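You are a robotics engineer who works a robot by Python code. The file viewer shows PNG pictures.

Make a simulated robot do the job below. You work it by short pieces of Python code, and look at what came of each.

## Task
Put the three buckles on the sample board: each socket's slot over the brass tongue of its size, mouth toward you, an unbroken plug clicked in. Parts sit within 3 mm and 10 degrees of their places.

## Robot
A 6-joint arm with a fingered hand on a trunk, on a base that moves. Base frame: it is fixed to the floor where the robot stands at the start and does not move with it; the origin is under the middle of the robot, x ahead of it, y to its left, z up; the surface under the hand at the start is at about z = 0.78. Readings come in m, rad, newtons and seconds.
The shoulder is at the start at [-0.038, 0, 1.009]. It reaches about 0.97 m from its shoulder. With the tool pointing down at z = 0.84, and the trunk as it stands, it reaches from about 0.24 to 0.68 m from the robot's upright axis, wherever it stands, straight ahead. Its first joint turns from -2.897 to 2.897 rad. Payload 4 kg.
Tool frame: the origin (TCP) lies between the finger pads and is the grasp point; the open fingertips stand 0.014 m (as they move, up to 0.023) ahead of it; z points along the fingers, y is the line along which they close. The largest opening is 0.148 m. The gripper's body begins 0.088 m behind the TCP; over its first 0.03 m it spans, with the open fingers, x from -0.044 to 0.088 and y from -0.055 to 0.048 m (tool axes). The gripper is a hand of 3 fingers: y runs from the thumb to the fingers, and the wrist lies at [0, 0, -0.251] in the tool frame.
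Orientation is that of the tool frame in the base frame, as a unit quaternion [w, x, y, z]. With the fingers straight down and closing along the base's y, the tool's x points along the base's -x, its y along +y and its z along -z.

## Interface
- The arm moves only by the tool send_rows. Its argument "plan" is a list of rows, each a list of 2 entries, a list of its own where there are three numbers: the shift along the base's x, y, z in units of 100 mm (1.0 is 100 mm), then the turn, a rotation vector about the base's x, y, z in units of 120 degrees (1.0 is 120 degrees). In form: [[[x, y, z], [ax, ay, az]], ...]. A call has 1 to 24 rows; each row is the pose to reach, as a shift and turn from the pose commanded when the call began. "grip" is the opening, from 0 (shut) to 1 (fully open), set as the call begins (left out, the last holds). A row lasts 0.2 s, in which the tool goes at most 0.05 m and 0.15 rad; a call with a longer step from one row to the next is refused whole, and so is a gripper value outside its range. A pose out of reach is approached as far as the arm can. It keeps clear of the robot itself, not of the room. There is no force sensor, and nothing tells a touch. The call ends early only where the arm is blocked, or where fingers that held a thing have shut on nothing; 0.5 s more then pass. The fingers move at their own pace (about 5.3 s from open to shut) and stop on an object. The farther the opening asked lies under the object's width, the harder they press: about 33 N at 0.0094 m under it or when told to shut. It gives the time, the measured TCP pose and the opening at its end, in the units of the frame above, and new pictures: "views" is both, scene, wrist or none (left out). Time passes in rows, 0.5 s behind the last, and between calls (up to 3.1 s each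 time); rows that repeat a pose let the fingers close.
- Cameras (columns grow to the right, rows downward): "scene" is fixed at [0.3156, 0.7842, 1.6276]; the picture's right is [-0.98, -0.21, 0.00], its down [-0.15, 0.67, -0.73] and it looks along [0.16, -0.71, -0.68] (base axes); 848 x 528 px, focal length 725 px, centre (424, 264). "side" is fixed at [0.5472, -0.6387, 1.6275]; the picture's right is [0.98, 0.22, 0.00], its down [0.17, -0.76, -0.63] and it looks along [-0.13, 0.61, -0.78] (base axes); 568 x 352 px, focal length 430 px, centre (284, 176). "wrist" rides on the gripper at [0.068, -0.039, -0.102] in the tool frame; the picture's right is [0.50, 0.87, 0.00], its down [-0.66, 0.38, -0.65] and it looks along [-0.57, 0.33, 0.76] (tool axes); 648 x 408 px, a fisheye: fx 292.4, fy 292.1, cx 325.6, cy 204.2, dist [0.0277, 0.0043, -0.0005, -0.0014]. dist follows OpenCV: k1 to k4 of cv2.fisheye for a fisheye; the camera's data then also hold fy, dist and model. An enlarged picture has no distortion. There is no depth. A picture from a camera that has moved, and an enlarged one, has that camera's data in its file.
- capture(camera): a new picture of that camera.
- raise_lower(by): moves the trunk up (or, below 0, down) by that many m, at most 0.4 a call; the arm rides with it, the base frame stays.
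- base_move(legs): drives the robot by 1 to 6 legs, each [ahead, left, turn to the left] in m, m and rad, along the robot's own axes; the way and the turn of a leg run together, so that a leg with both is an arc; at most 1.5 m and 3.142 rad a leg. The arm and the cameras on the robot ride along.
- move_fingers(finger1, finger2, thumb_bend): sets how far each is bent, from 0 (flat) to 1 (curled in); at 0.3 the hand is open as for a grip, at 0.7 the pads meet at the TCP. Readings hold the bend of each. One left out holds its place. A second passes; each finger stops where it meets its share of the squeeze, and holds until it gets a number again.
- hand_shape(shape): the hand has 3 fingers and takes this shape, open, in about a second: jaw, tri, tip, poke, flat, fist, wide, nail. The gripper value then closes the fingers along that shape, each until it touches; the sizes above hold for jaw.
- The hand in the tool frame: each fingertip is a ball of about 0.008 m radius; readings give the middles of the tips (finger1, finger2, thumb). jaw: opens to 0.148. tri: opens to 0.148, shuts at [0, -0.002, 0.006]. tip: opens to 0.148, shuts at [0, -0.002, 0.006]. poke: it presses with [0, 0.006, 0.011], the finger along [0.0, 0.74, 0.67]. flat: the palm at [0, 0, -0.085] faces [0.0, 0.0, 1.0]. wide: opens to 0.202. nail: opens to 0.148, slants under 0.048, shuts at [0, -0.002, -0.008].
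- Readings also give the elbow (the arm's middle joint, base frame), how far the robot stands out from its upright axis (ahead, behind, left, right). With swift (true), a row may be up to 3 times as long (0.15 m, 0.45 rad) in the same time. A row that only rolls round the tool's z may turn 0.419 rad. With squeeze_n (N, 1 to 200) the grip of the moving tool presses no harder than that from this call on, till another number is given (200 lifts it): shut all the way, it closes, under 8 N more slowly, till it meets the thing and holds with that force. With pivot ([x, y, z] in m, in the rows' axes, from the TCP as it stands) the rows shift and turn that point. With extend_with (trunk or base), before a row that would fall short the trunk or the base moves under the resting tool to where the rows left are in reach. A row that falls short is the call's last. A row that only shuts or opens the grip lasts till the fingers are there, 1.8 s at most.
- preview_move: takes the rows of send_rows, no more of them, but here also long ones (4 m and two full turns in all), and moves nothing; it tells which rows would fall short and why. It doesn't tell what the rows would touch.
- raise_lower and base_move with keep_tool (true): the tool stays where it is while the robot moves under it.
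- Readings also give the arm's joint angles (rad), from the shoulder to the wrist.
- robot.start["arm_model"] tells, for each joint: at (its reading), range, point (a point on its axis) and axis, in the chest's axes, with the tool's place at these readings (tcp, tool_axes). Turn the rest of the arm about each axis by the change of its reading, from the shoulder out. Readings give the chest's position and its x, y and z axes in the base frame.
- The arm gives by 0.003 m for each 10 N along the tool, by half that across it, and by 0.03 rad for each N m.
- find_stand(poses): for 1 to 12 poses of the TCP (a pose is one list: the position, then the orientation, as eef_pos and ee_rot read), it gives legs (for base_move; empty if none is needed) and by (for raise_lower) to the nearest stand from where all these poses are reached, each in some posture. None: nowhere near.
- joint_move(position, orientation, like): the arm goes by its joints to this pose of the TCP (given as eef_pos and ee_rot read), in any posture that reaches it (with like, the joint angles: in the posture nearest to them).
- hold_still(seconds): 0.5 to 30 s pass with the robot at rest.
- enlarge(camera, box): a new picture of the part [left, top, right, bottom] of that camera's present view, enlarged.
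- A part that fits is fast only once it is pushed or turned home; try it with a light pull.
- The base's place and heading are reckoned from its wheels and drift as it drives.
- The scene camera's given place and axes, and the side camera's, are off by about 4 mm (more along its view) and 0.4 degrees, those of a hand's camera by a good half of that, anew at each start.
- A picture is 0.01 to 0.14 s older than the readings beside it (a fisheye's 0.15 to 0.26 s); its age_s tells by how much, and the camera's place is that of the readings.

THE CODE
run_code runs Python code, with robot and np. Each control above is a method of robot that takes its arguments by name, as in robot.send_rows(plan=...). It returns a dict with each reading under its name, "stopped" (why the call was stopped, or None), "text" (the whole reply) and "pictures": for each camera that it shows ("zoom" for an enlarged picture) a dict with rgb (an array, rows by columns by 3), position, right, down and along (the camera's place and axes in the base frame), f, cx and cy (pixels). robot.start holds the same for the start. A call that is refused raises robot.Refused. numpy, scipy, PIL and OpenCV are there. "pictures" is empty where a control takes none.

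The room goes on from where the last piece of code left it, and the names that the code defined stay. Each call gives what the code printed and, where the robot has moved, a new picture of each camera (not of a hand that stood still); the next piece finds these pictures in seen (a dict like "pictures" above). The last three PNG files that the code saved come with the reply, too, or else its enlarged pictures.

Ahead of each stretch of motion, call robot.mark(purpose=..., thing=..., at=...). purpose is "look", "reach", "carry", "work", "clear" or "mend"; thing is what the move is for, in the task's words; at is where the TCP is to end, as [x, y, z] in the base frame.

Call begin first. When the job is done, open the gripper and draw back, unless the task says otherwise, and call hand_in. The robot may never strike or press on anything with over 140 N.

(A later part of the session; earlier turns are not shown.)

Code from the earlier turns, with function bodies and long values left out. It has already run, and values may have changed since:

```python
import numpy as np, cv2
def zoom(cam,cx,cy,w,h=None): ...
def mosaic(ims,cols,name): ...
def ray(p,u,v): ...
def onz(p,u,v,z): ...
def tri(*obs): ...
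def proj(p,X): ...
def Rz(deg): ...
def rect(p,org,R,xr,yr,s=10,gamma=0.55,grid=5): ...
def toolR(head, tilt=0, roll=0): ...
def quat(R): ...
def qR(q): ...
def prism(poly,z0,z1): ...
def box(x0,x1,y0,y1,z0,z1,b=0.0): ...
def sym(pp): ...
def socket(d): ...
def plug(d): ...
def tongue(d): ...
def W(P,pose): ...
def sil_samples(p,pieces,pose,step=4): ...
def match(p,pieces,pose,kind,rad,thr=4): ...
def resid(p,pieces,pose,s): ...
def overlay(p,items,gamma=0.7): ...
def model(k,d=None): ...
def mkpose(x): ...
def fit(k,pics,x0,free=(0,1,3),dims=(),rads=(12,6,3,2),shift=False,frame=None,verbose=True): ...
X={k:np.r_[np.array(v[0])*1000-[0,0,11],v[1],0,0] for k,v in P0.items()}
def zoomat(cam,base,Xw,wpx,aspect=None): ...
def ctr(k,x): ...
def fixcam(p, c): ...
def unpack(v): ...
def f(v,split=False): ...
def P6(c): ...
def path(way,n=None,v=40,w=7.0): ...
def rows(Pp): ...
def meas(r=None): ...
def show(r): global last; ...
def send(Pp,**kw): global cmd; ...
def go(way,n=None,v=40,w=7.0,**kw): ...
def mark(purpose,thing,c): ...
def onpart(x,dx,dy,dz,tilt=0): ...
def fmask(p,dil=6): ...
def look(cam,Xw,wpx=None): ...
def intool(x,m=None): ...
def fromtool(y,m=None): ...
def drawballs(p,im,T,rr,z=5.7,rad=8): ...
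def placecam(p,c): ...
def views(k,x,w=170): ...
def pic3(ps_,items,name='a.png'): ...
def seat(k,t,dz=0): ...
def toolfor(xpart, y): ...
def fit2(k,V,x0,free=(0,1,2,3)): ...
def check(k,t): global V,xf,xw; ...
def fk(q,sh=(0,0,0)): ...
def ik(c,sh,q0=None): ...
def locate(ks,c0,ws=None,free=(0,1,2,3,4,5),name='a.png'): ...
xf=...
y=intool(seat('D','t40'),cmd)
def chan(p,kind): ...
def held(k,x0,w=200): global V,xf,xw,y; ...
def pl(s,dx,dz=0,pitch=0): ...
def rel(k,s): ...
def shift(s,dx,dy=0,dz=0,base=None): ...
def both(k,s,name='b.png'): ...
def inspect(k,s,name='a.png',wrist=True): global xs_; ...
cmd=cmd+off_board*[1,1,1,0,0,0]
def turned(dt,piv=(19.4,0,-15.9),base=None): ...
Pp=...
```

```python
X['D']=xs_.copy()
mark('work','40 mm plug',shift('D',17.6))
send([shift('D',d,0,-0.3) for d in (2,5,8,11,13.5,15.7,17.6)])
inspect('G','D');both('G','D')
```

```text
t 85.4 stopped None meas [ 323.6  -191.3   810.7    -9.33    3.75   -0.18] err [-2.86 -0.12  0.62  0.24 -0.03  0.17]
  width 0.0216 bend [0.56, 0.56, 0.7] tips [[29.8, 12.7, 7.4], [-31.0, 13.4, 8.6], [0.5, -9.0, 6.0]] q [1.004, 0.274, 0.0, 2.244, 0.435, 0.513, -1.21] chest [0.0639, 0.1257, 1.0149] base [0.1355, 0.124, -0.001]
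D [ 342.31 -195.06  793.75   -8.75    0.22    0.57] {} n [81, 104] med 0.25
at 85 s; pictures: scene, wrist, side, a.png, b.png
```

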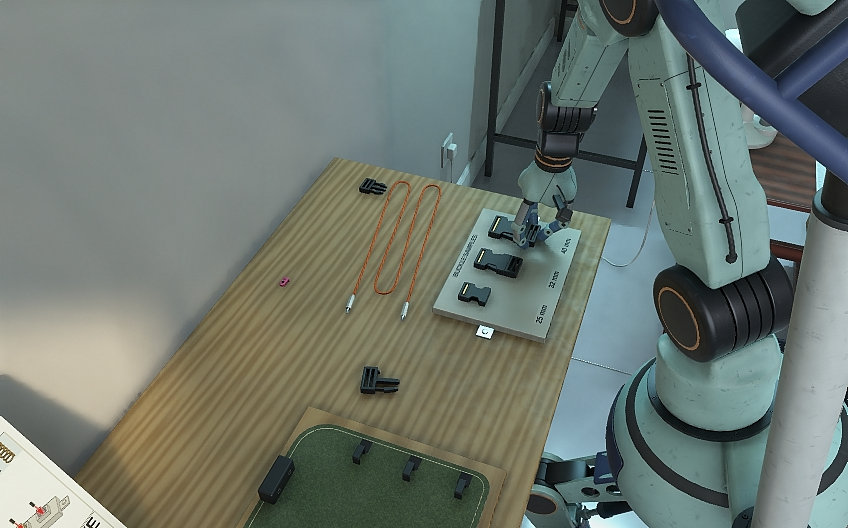

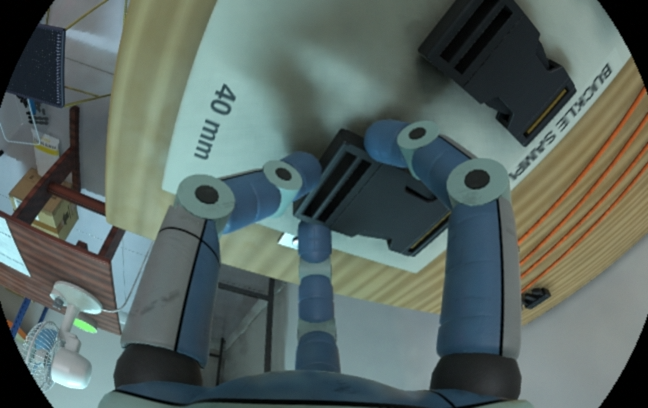

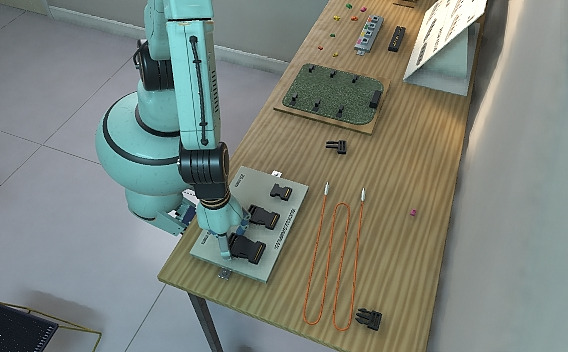

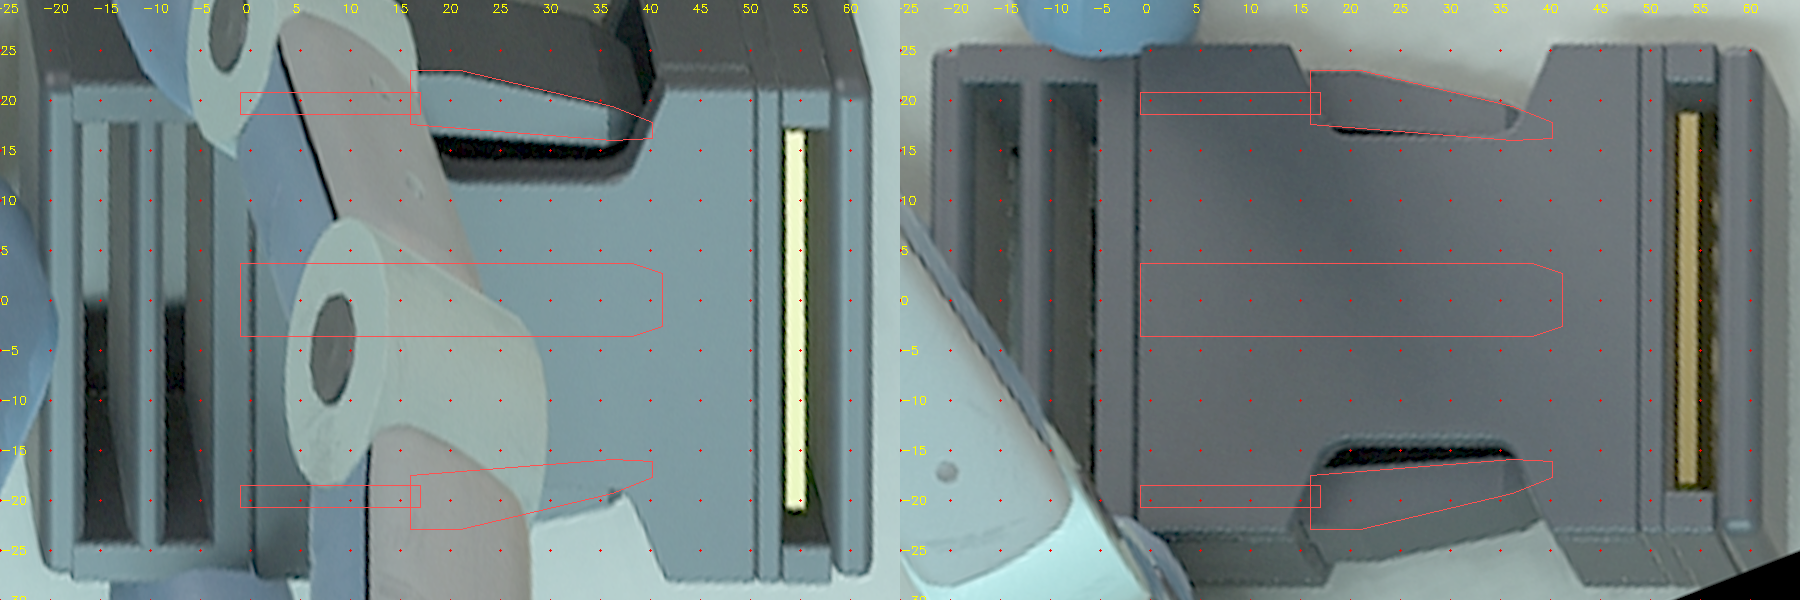

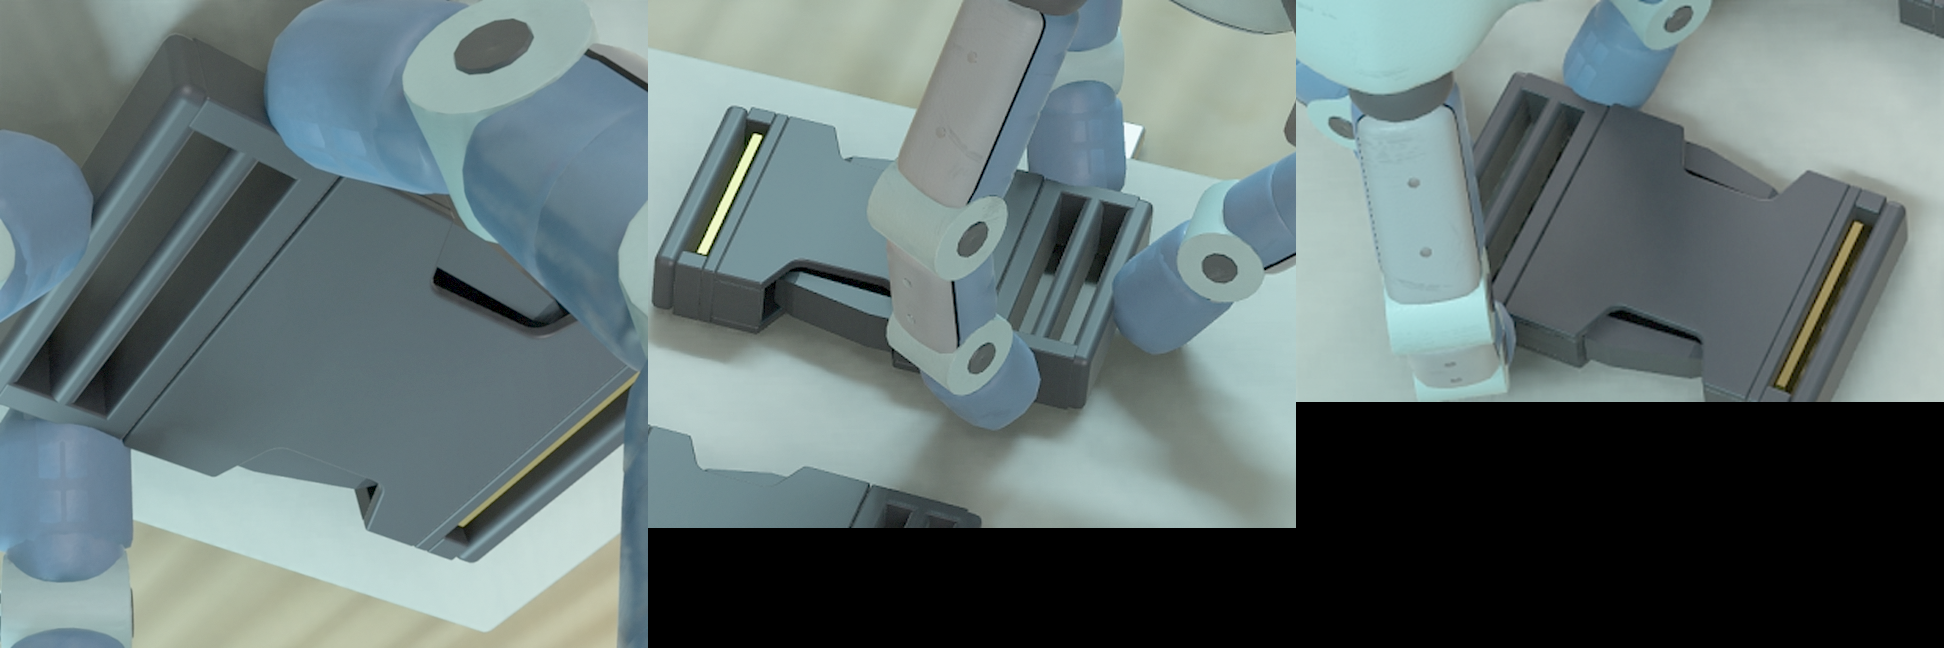

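```python
mark('work','40 mm plug',shift('D',-10))
send([shift('D',-3),shift('D',-6.5),shift('D',-9),shift('D',-10)])
inspect('G','D')
```

```text
t 86.7 stopped None meas [ 317.1  -191.2   811.7    -9.32    3.93   -0.33] err [ 0.53 -1.52  1.62  0.25  0.15  0.02]
  width 0.0236 bend [0.55, 0.55, 0.69] tips [[29.6, 16.2, 8.7], [-29.6, 16.1, 8.6], [0.4, -8.5, 5.1]] q [1.019, 0.267, 0.0, 2.262, 0.454, 0.503, -1.244] chest [0.0666, 0.1249, 1.0156] base [0.1357, 0.124, -0.001]
D [ 341.09 -194.6   793.7    -8.78    0.12    0.7 ] {} n [82, 108] med 0.24
at 87 s; pictures: scene, wrist, side, a.png
```

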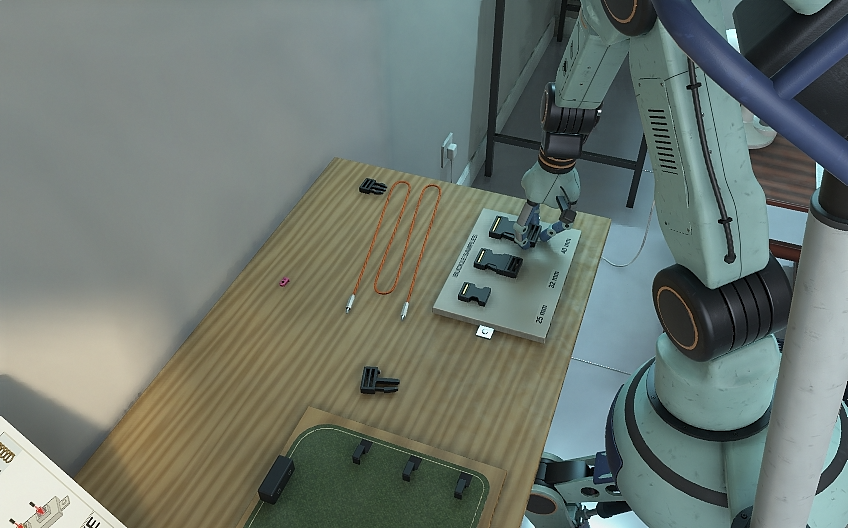

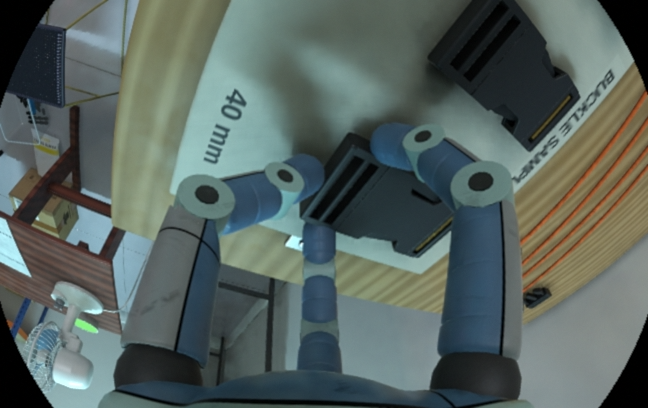

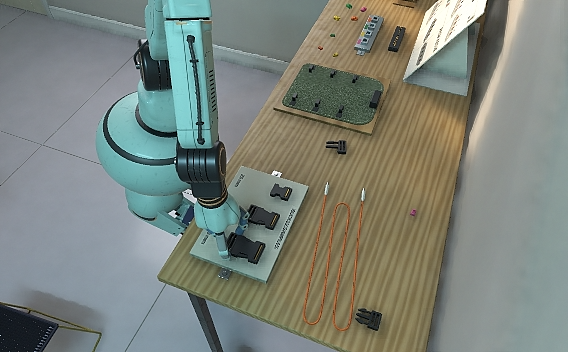

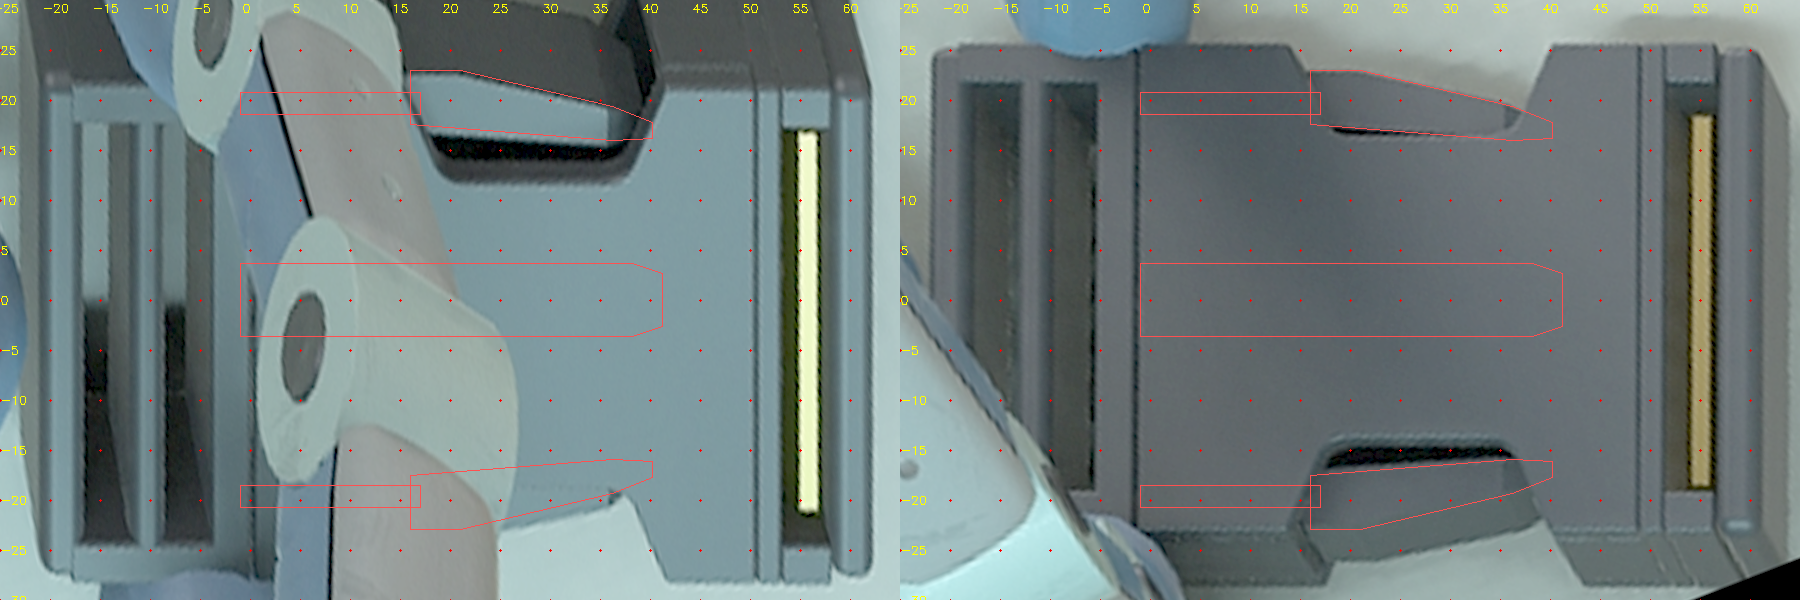

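```python
mark('work','40 mm plug',shift('D',-2))
send([shift('D',-1.2),shift('D',-2)])
inspect('G','D')
SH=np.array([.1337,.1239,0])
xa=X['A'].copy();xa[3]-=360
for k,c_ in {'A':onpart(xa,-22,0,16,0),'Aup':onpart(xa,-22,0,60,0),'A-3':onpart(xa,-22,0,16,-3),'p25':onpart(X['F'],-53,0,17,0),'p25t':onpart(X['F'],-53,0,17,4),'p25up':onpart(X['F'],-53,0,60,4)}.items():
    q,e=ik(c_,SH);print(k,np.round(c_,1),np.round(q,2),round(e,1))
```

```text
t 87.4 stopped None meas [ 315.8  -190.3   811.2    -9.25    3.93   -0.33] err [ 1.2  -0.92  1.12  0.32  0.15  0.02]
  width 0.0236 bend [0.55, 0.55, 0.71] tips [[30.1, 18.4, 8.2], [-29.3, 18.5, 7.9], [0.0, -6.4, 5.3]] q [1.023, 0.264, 0.0, 2.267, 0.456, 0.503, -1.25] chest [0.0667, 0.1248, 1.0157] base [0.1356, 0.124, -0.001]
D [ 341.05 -194.58  793.91   -8.79    0.27    0.8 ] {} n [82, 112] med 0.23 
A [ 668.1 -292.8  795.5 -189.1    0.     0. ] [0.64 1.07 0.   0.62 0.12 1.3  2.63] 0.0
Aup [ 668.1 -292.8  839.5 -189.1    0.     0. ] [ 0.65  1.03 -0.    0.56  0.12  1.39  2.64] 0.0
A-3 [ 668.1 -292.8  795.5 -189.1   -3.     0. ] [ 0.65  1.   -0.    0.75  0.15  1.19  2.6 ] 0.0
p25 [332.  -19.9 810.4  -8.3   0.    0. ] [ 0.58  0.04  0.    2.56  0.28  0.39 -0.68] 0.0
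p25t [332.  -19.9 810.4  -8.3   4.    0. ] [ 0.6   0.02 -0.    2.6   0.45  0.33 -0.87] 0.0
p25up [332.  -19.9 853.4  -8.3   4.    0. ] [ 0.62 -0.12  0.    2.57  0.31  0.49 -0.74] 0.0
at 87 s; pictures: scene, wrist, side, a.png
```

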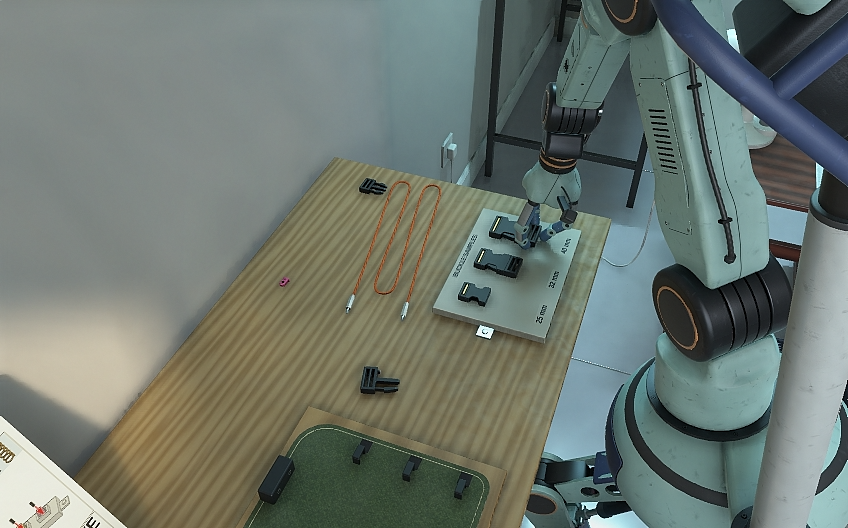

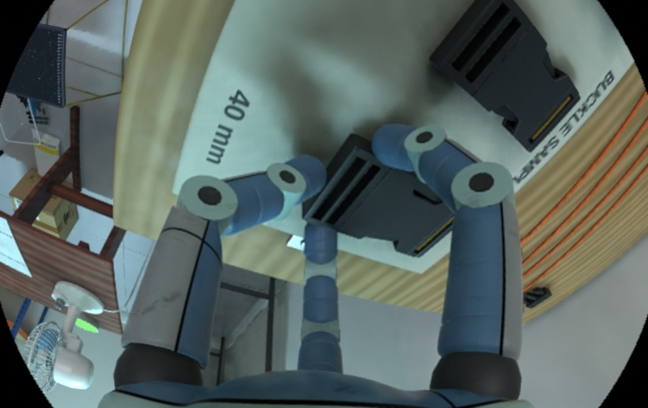

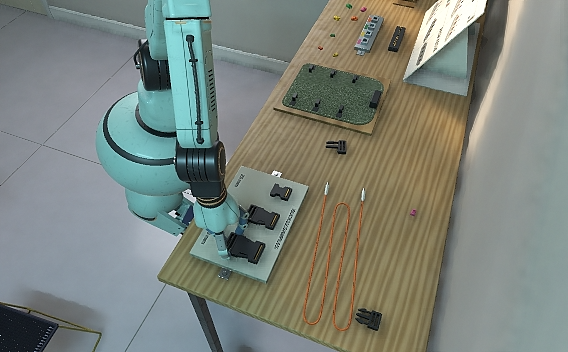

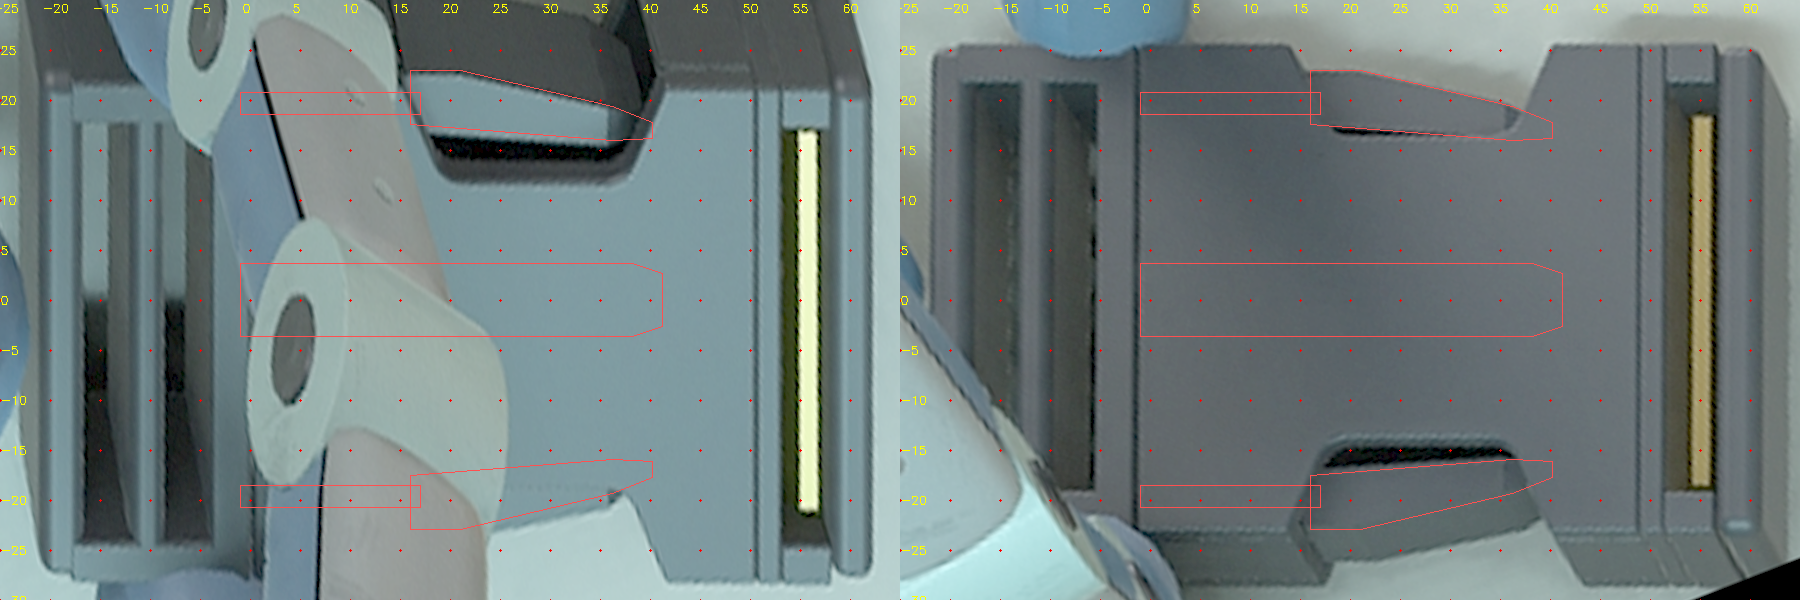

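```python
mark('clear','40 mm buckle',shift('D',0,0,55))
send([shift('D',2.2)])
r=robot.move_fingers(finger1=0.515,finger2=0.515,thumb_bend=0.703);show(r)
go([shift('D',-3,0,15),shift('D',-3,0,35),shift('D',15,-2,58)+[0,0,0,-18,-1,0.35]],7)
inspect('G','D',name='b.png');X['D']=xs_.copy()
X['A']=xa.copy()
g=onpart(X['A'],-23,0,16+20,2)
mark('reach','25 mm plug',onpart(X['A'],-22,0,16))
Pp=path([[500,-250,885,-115,2,0],g+[-10,2,35,1,0,0],g],24,w=7.2)
print(np.abs(np.diff(np.r_[cmd[3],Pp[:,3]])).max(),robot.preview_move(plan=rows(Pp))['text'])
```

```text
t 87.9 stopped None meas [ 316.5  -190.1   810.2    -9.25    3.93   -0.33] err [-0.27 -0.39  0.12  0.32  0.15  0.02]
  width 0.0233 bend [0.55, 0.55, 0.71] tips [[29.5, 17.1, 9.1], [-30.7, 17.4, 8.5], [0.0, -6.4, 5.3]] q [1.019, 0.265, 0.0, 2.264, 0.454, 0.503, -1.244] chest [0.0664, 0.1249, 1.0156] base [0.1356, 0.124, -0.001]
t 88.7 stopped None meas [ 316.6  -189.9   811.6    -9.32    3.93   -0.33] err [-0.17 -0.19  1.52  0.25  0.15  0.02]
  width 0.0333 bend [0.51, 0.51, 0.7] tips [[38.3, 21.9, 6.0], [-38.0, 21.9, 7.0], [-0.5, -8.2, 6.2]] q [1.019, 0.264, 0.0, 2.264, 0.454, 0.503, -1.244] chest [0.0663, 0.125, 1.0156] base [0.1356, 0.124, -0.001]
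t 90.4 stopped None meas [ 331.3  -194.3   868.1   -27.32    2.77   -0.08] err [-0.   -0.36  0.02  0.24 -0.01 -0.08]
  width 0.0326 bend [0.51, 0.51, 0.7] tips [[36.9, 22.4, 5.1], [-38.3, 22.3, 5.4], [-0.5, -8.2, 6.2]] q [1.0, 0.155, 0.0, 2.182, 0.298, 0.675, -0.744] chest [0.0663, 0.125, 1.0156] base [0.1356, 0.124, -0.001]
D [ 341.48 -194.29  793.63   -9.24    0.06    0.58] {} n [89, 116] med 0.24 
7.627347164854513 every row is in reach
fingertips at the last pose, as now bent (base frame): [[0.641, -0.327, 0.811], [0.652, -0.253, 0.811], [0.676, -0.295, 0.81]]
at 90 s; pictures: scene, wrist, side, b.png
```

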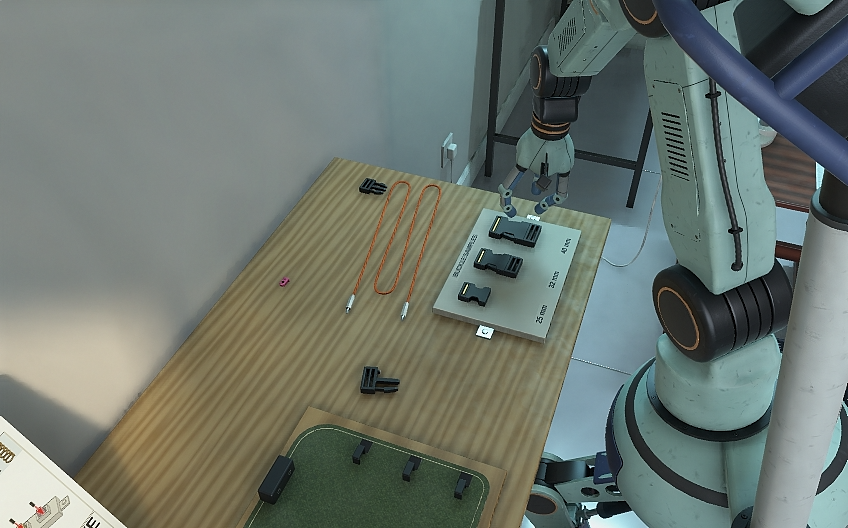

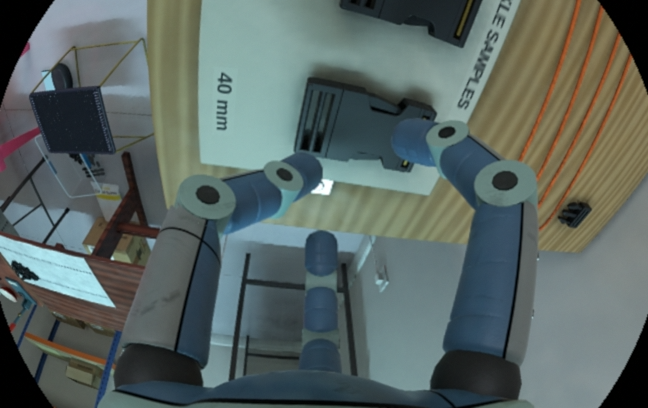

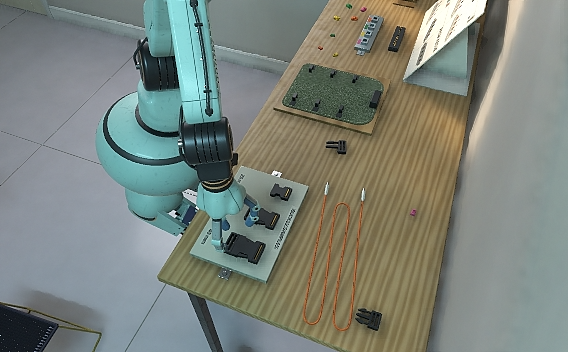

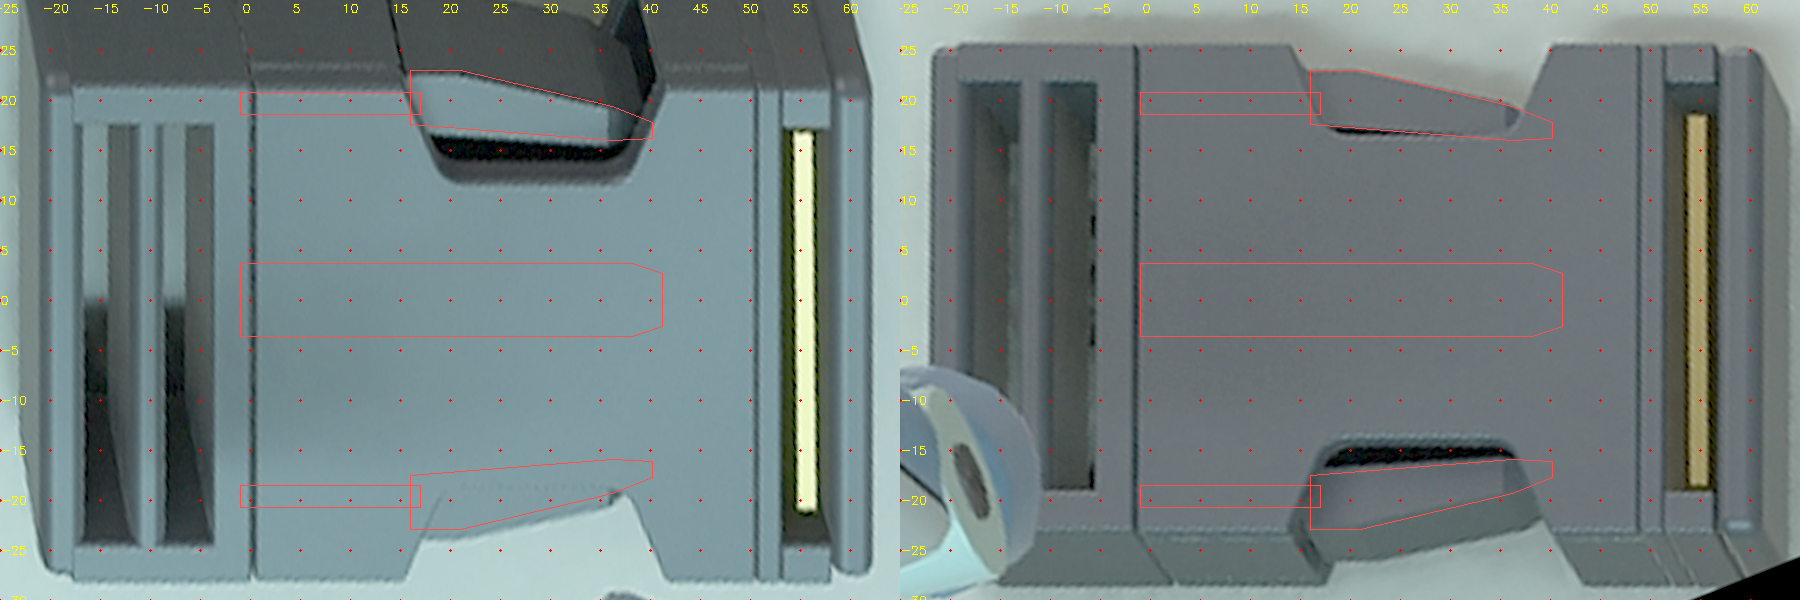

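```python
g=onpart(X['A'],-23,0,16+18,0)
Pp=path([[500,-250,885,-115,1,0],g+[-10,2,35,1,0,0],g],24,w=7.2)
send(Pp)
MODE='wood'
c=locate(['A'],cmd,{'A':150},free=(0,1,2,3))
```

```text
t 95.8 stopped None meas [ 668.3  -292.9   814.5  -189.24   -0.11    0.4 ] err [-0.8   0.02  1.03 -0.14 -0.11  0.4 ]
  width 0.0326 bend [0.51, 0.51, 0.7] tips [[36.9, 22.4, 5.1], [-38.3, 22.3, 5.4], [-0.5, -8.2, 6.2]] q [0.646, 1.051, 0.0, 0.595, 0.115, 1.339, 2.637] chest [0.0663, 0.125, 1.0156] base [0.1356, 0.124, -0.001]
hand [ 669.32 -292.63  813.47 -189.07    0.      0.  ] minus guess [ 0.22  0.29 -0.    0.04  0.    0.  ] n [330] med 0.48
at 96 s; pictures: scene, wrist, side, a.png
```

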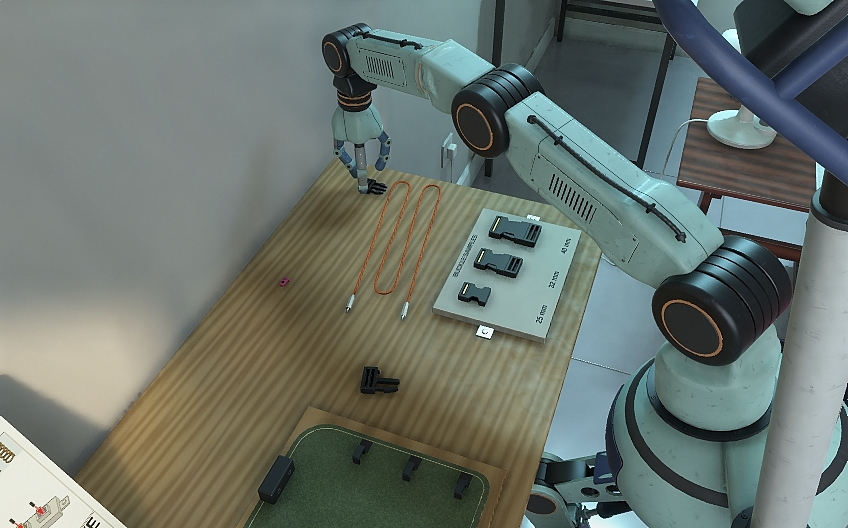

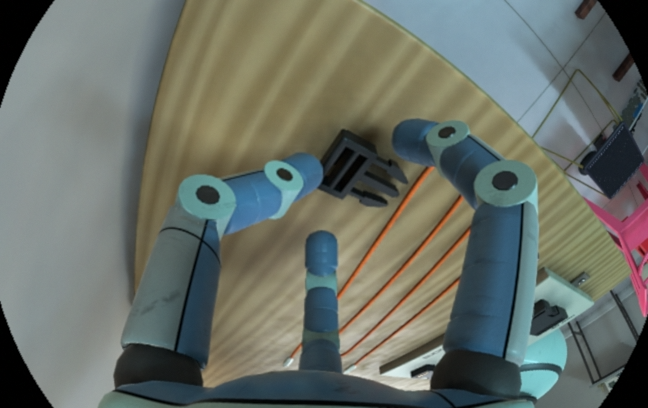

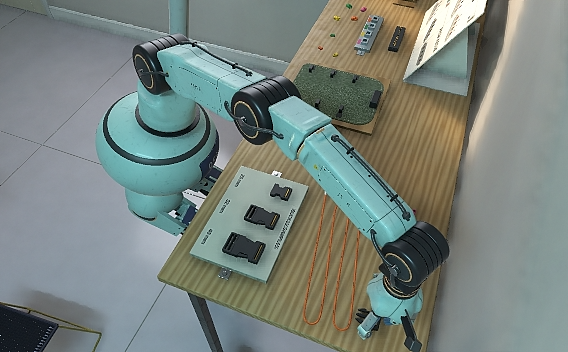

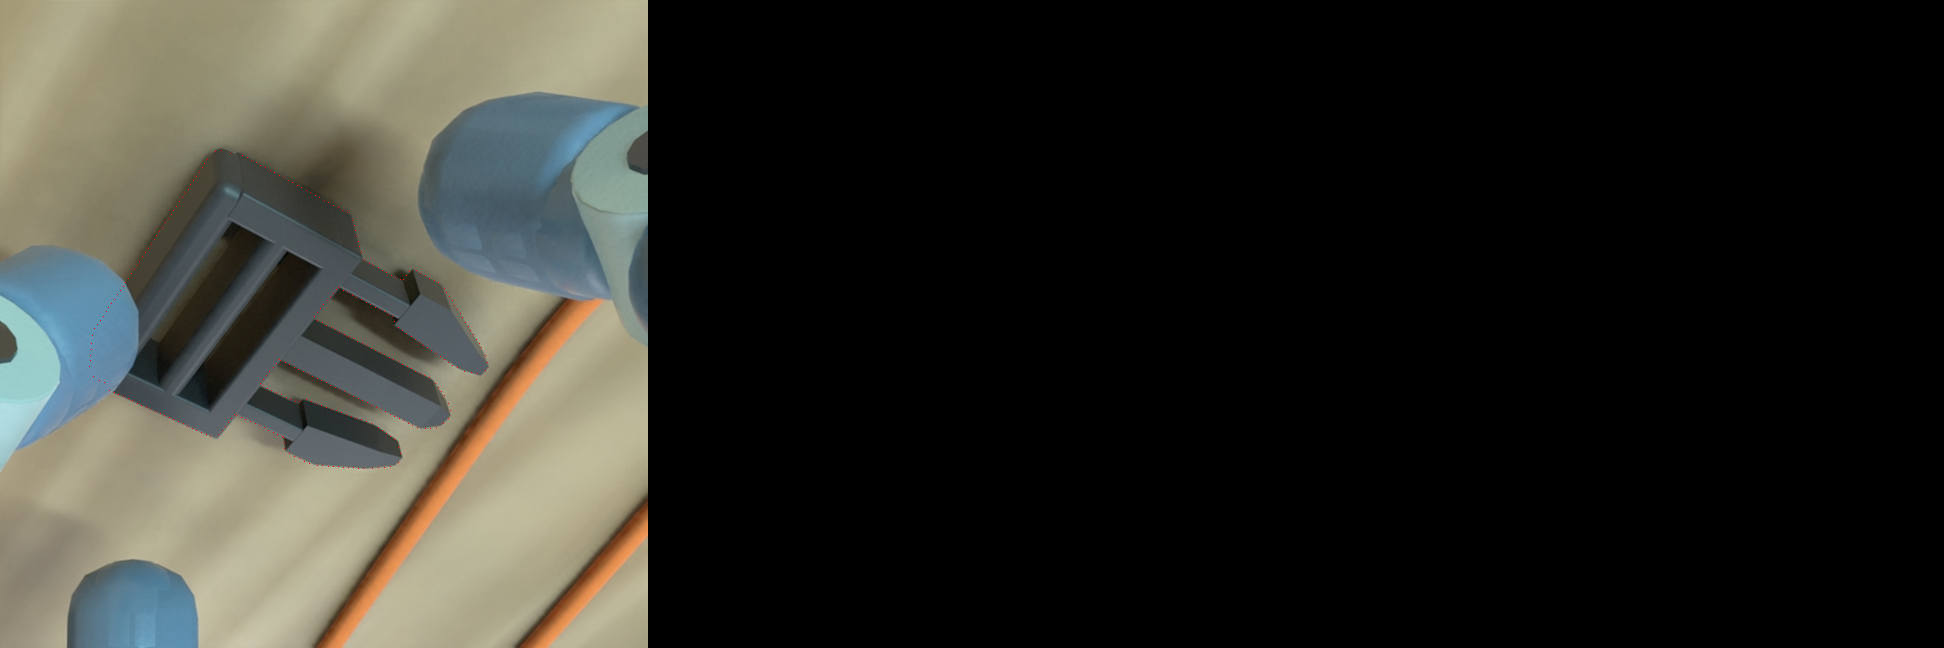

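```python
off_board=cmd-c;cmd=c.copy()
g=onpart(X['A'],-22.2,0,16.0,0)
go([onpart(X['A'],-23,0,22,0),g],5)
c=locate(['A'],cmd,{'A':170},free=(0,1,2,3),name='b.png')
if abs(c-g)[:2].max()<1.2 and abs(c-g)[2]<0.7:
    r=robot.move_fingers(finger1=0.685,finger2=0.685);show(r)
    held('A',X['A'],190)
```

```text
t 97.2 stopped None meas [ 667.5  -294.8   796.   -189.17   -0.19    0.31] err [-0.81 -2.01  0.53 -0.07 -0.19  0.31]
  width 0.0326 bend [0.51, 0.51, 0.7] tips [[36.9, 22.4, 5.1], [-38.3, 22.3, 5.4], [-0.5, -8.2, 6.2]] q [0.644, 1.066, 0.0, 0.611, 0.117, 1.306, 2.634] chest [0.0663, 0.125, 1.0156] base [0.1356, 0.124, -0.001]
hand [ 668.04 -293.79  795.79 -189.02    0.      0.  ] minus guess [-0.28 -1.    0.32  0.08  0.    0.  ] n [322] med 0.48
t 98.5 stopped None meas [ 667.   -293.7   800.8  -189.08    0.09   -0.07] err [-1.31 -0.91  5.33  0.02  0.09 -0.07]
  width 0.0102 bend [0.62, 0.56, 0.7] tips [[18.2, 7.6, 8.0], [-27.7, 14.8, 10.8], [-0.5, -8.2, 6.2]] q [0.646, 1.07, 0.0, 0.597, 0.122, 1.323, 2.63] chest [0.0655, 0.125, 1.0154] base [0.1356, 0.124, -0.001]
A [ 649.   -287.2   780.13 -181.91    0.18    1.39] {} n [68, 108] med 0.24 
A [ 647.79 -286.11  775.58 -183.62    0.31    0.9 ] {} n [190] med 0.26 
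in tool: wrist [ 21.3282  -3.3491 -19.8918   5.4834   0.312    0.9009] fixed [ 19.9537  -2.4607 -15.3434   7.1922   0.1831   1.3865]
at 98 s; pictures: scene, wrist, side, b.png, a.png
```

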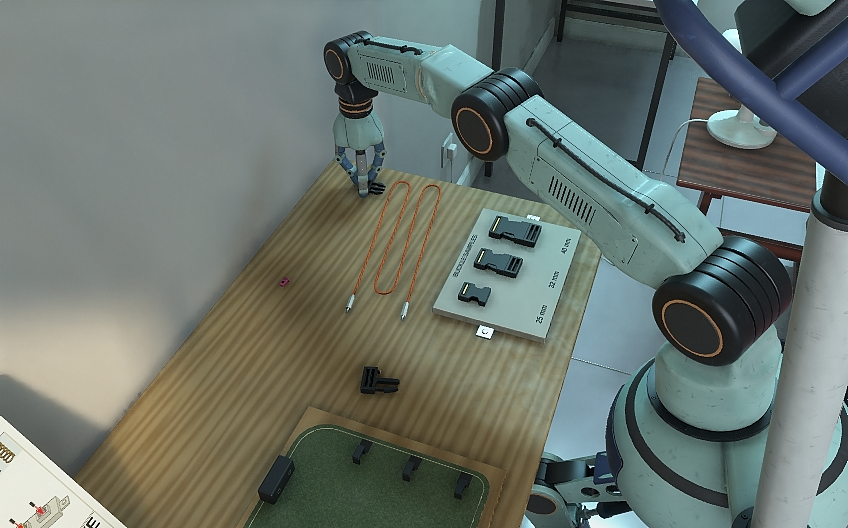

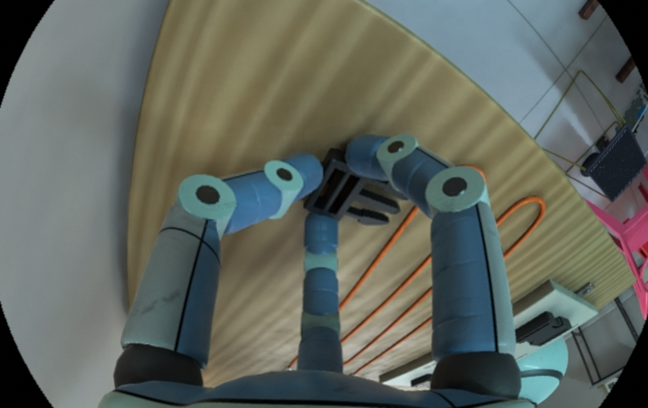

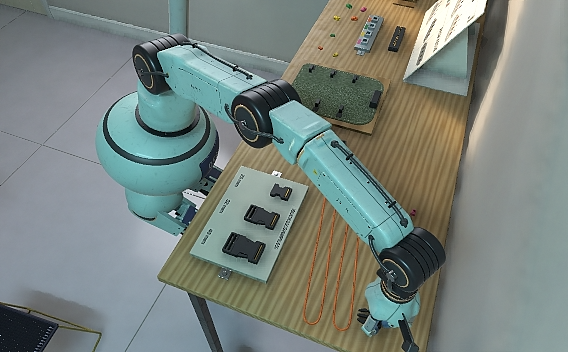

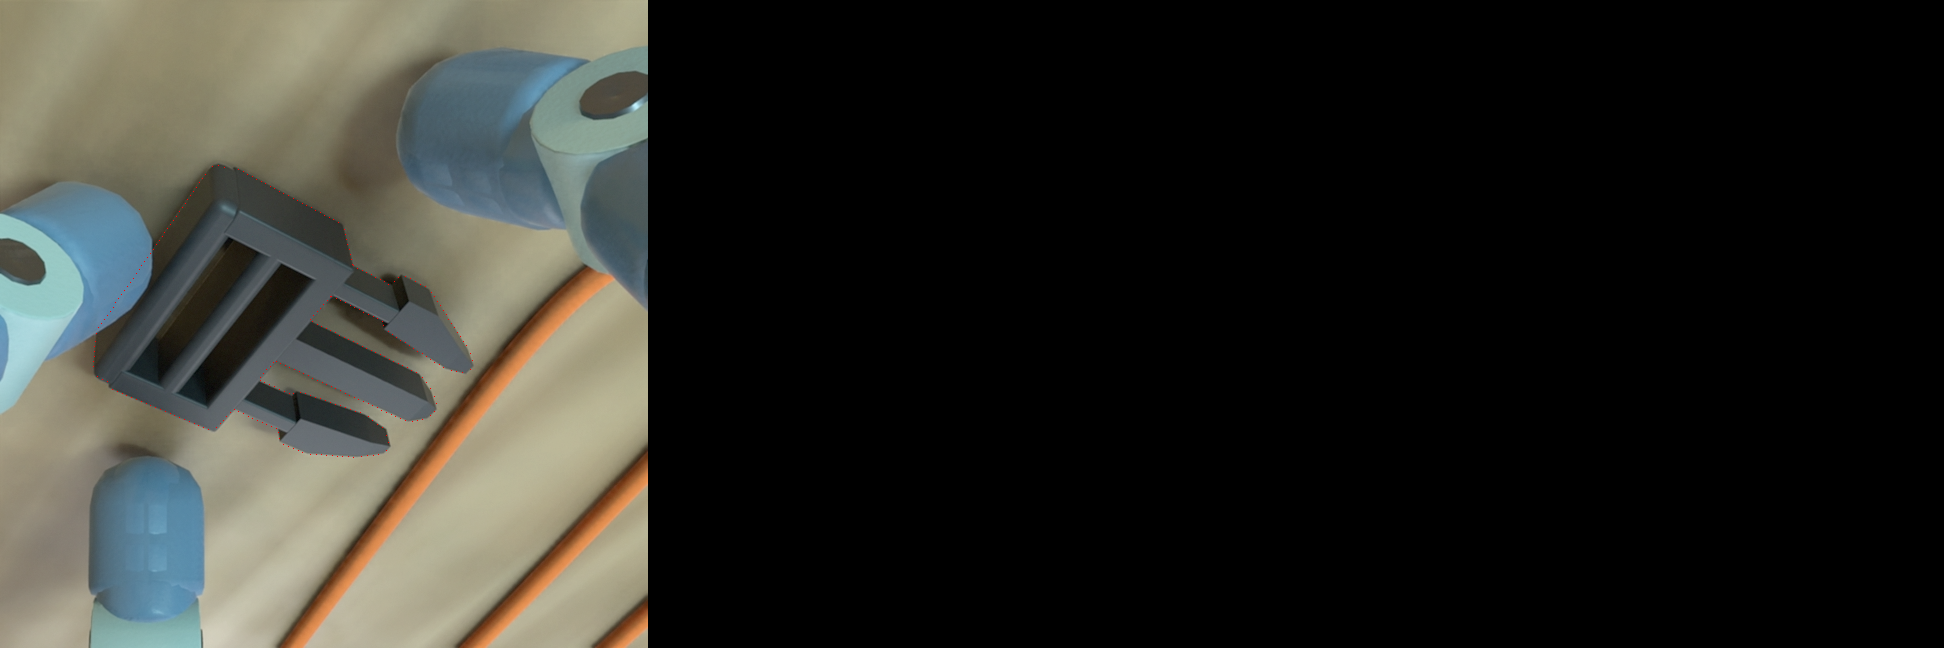

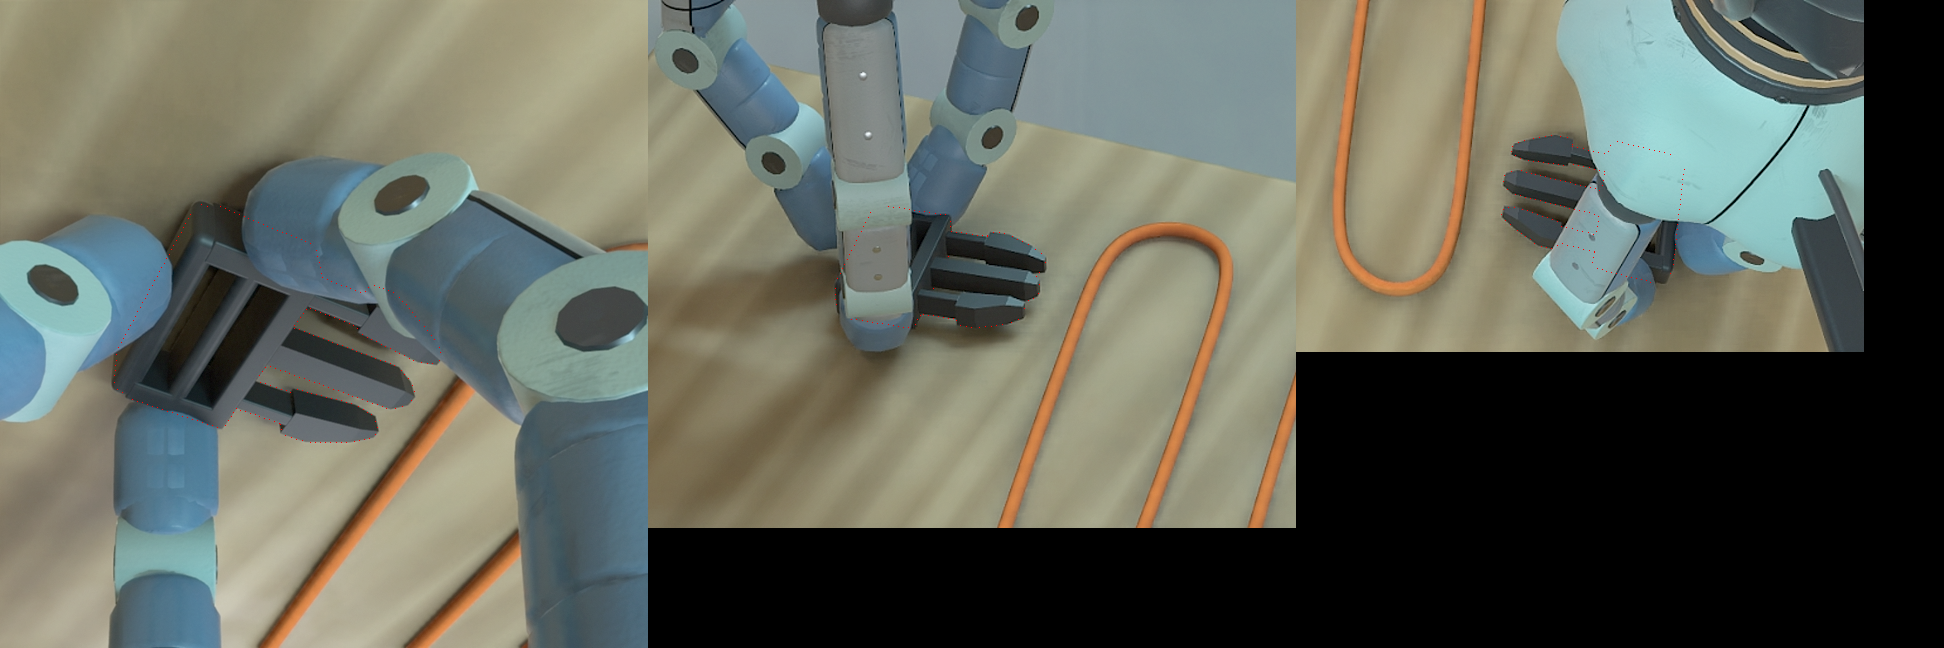

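```python
mark('carry','25 mm plug',onpart(X['F'],-53,0,20))
send([cmd+[0,0,d,0,0,0] for d in (2.5,5,9,15,22,28)])
held('A',fromtool(y,cmd),190)
```

```text
t 100.2 stopped None meas [ 666.4  -293.4   824.3  -189.17   -0.09    0.07] err [-1.91 -0.61  0.83 -0.07 -0.09  0.07]
  width 0.0084 bend [0.63, 0.55, 0.7] tips [[16.1, 9.0, 9.1], [-29.0, 13.8, 11.9], [0.3, -6.8, 6.1]] q [0.649, 1.038, 0.0, 0.59, 0.119, 1.356, 2.634] chest [0.066, 0.1246, 1.0154] base [0.1356, 0.124, -0.001]
A [ 649.48 -285.15  802.57  175.56    1.13    1.8 ] {} n [73, 113] med 0.24 
A [ 649.3  -283.86  802.57  175.      1.35    0.94] {} n [191] med 0.21 
in tool: wrist [ 20.1894  -5.8135 -20.9032   4.1031   1.3465   0.9433] fixed [ 19.8034  -4.5632 -20.8976   4.6632   1.1306   1.7977]
at 100 s; pictures: scene, wrist, side, a.png
```

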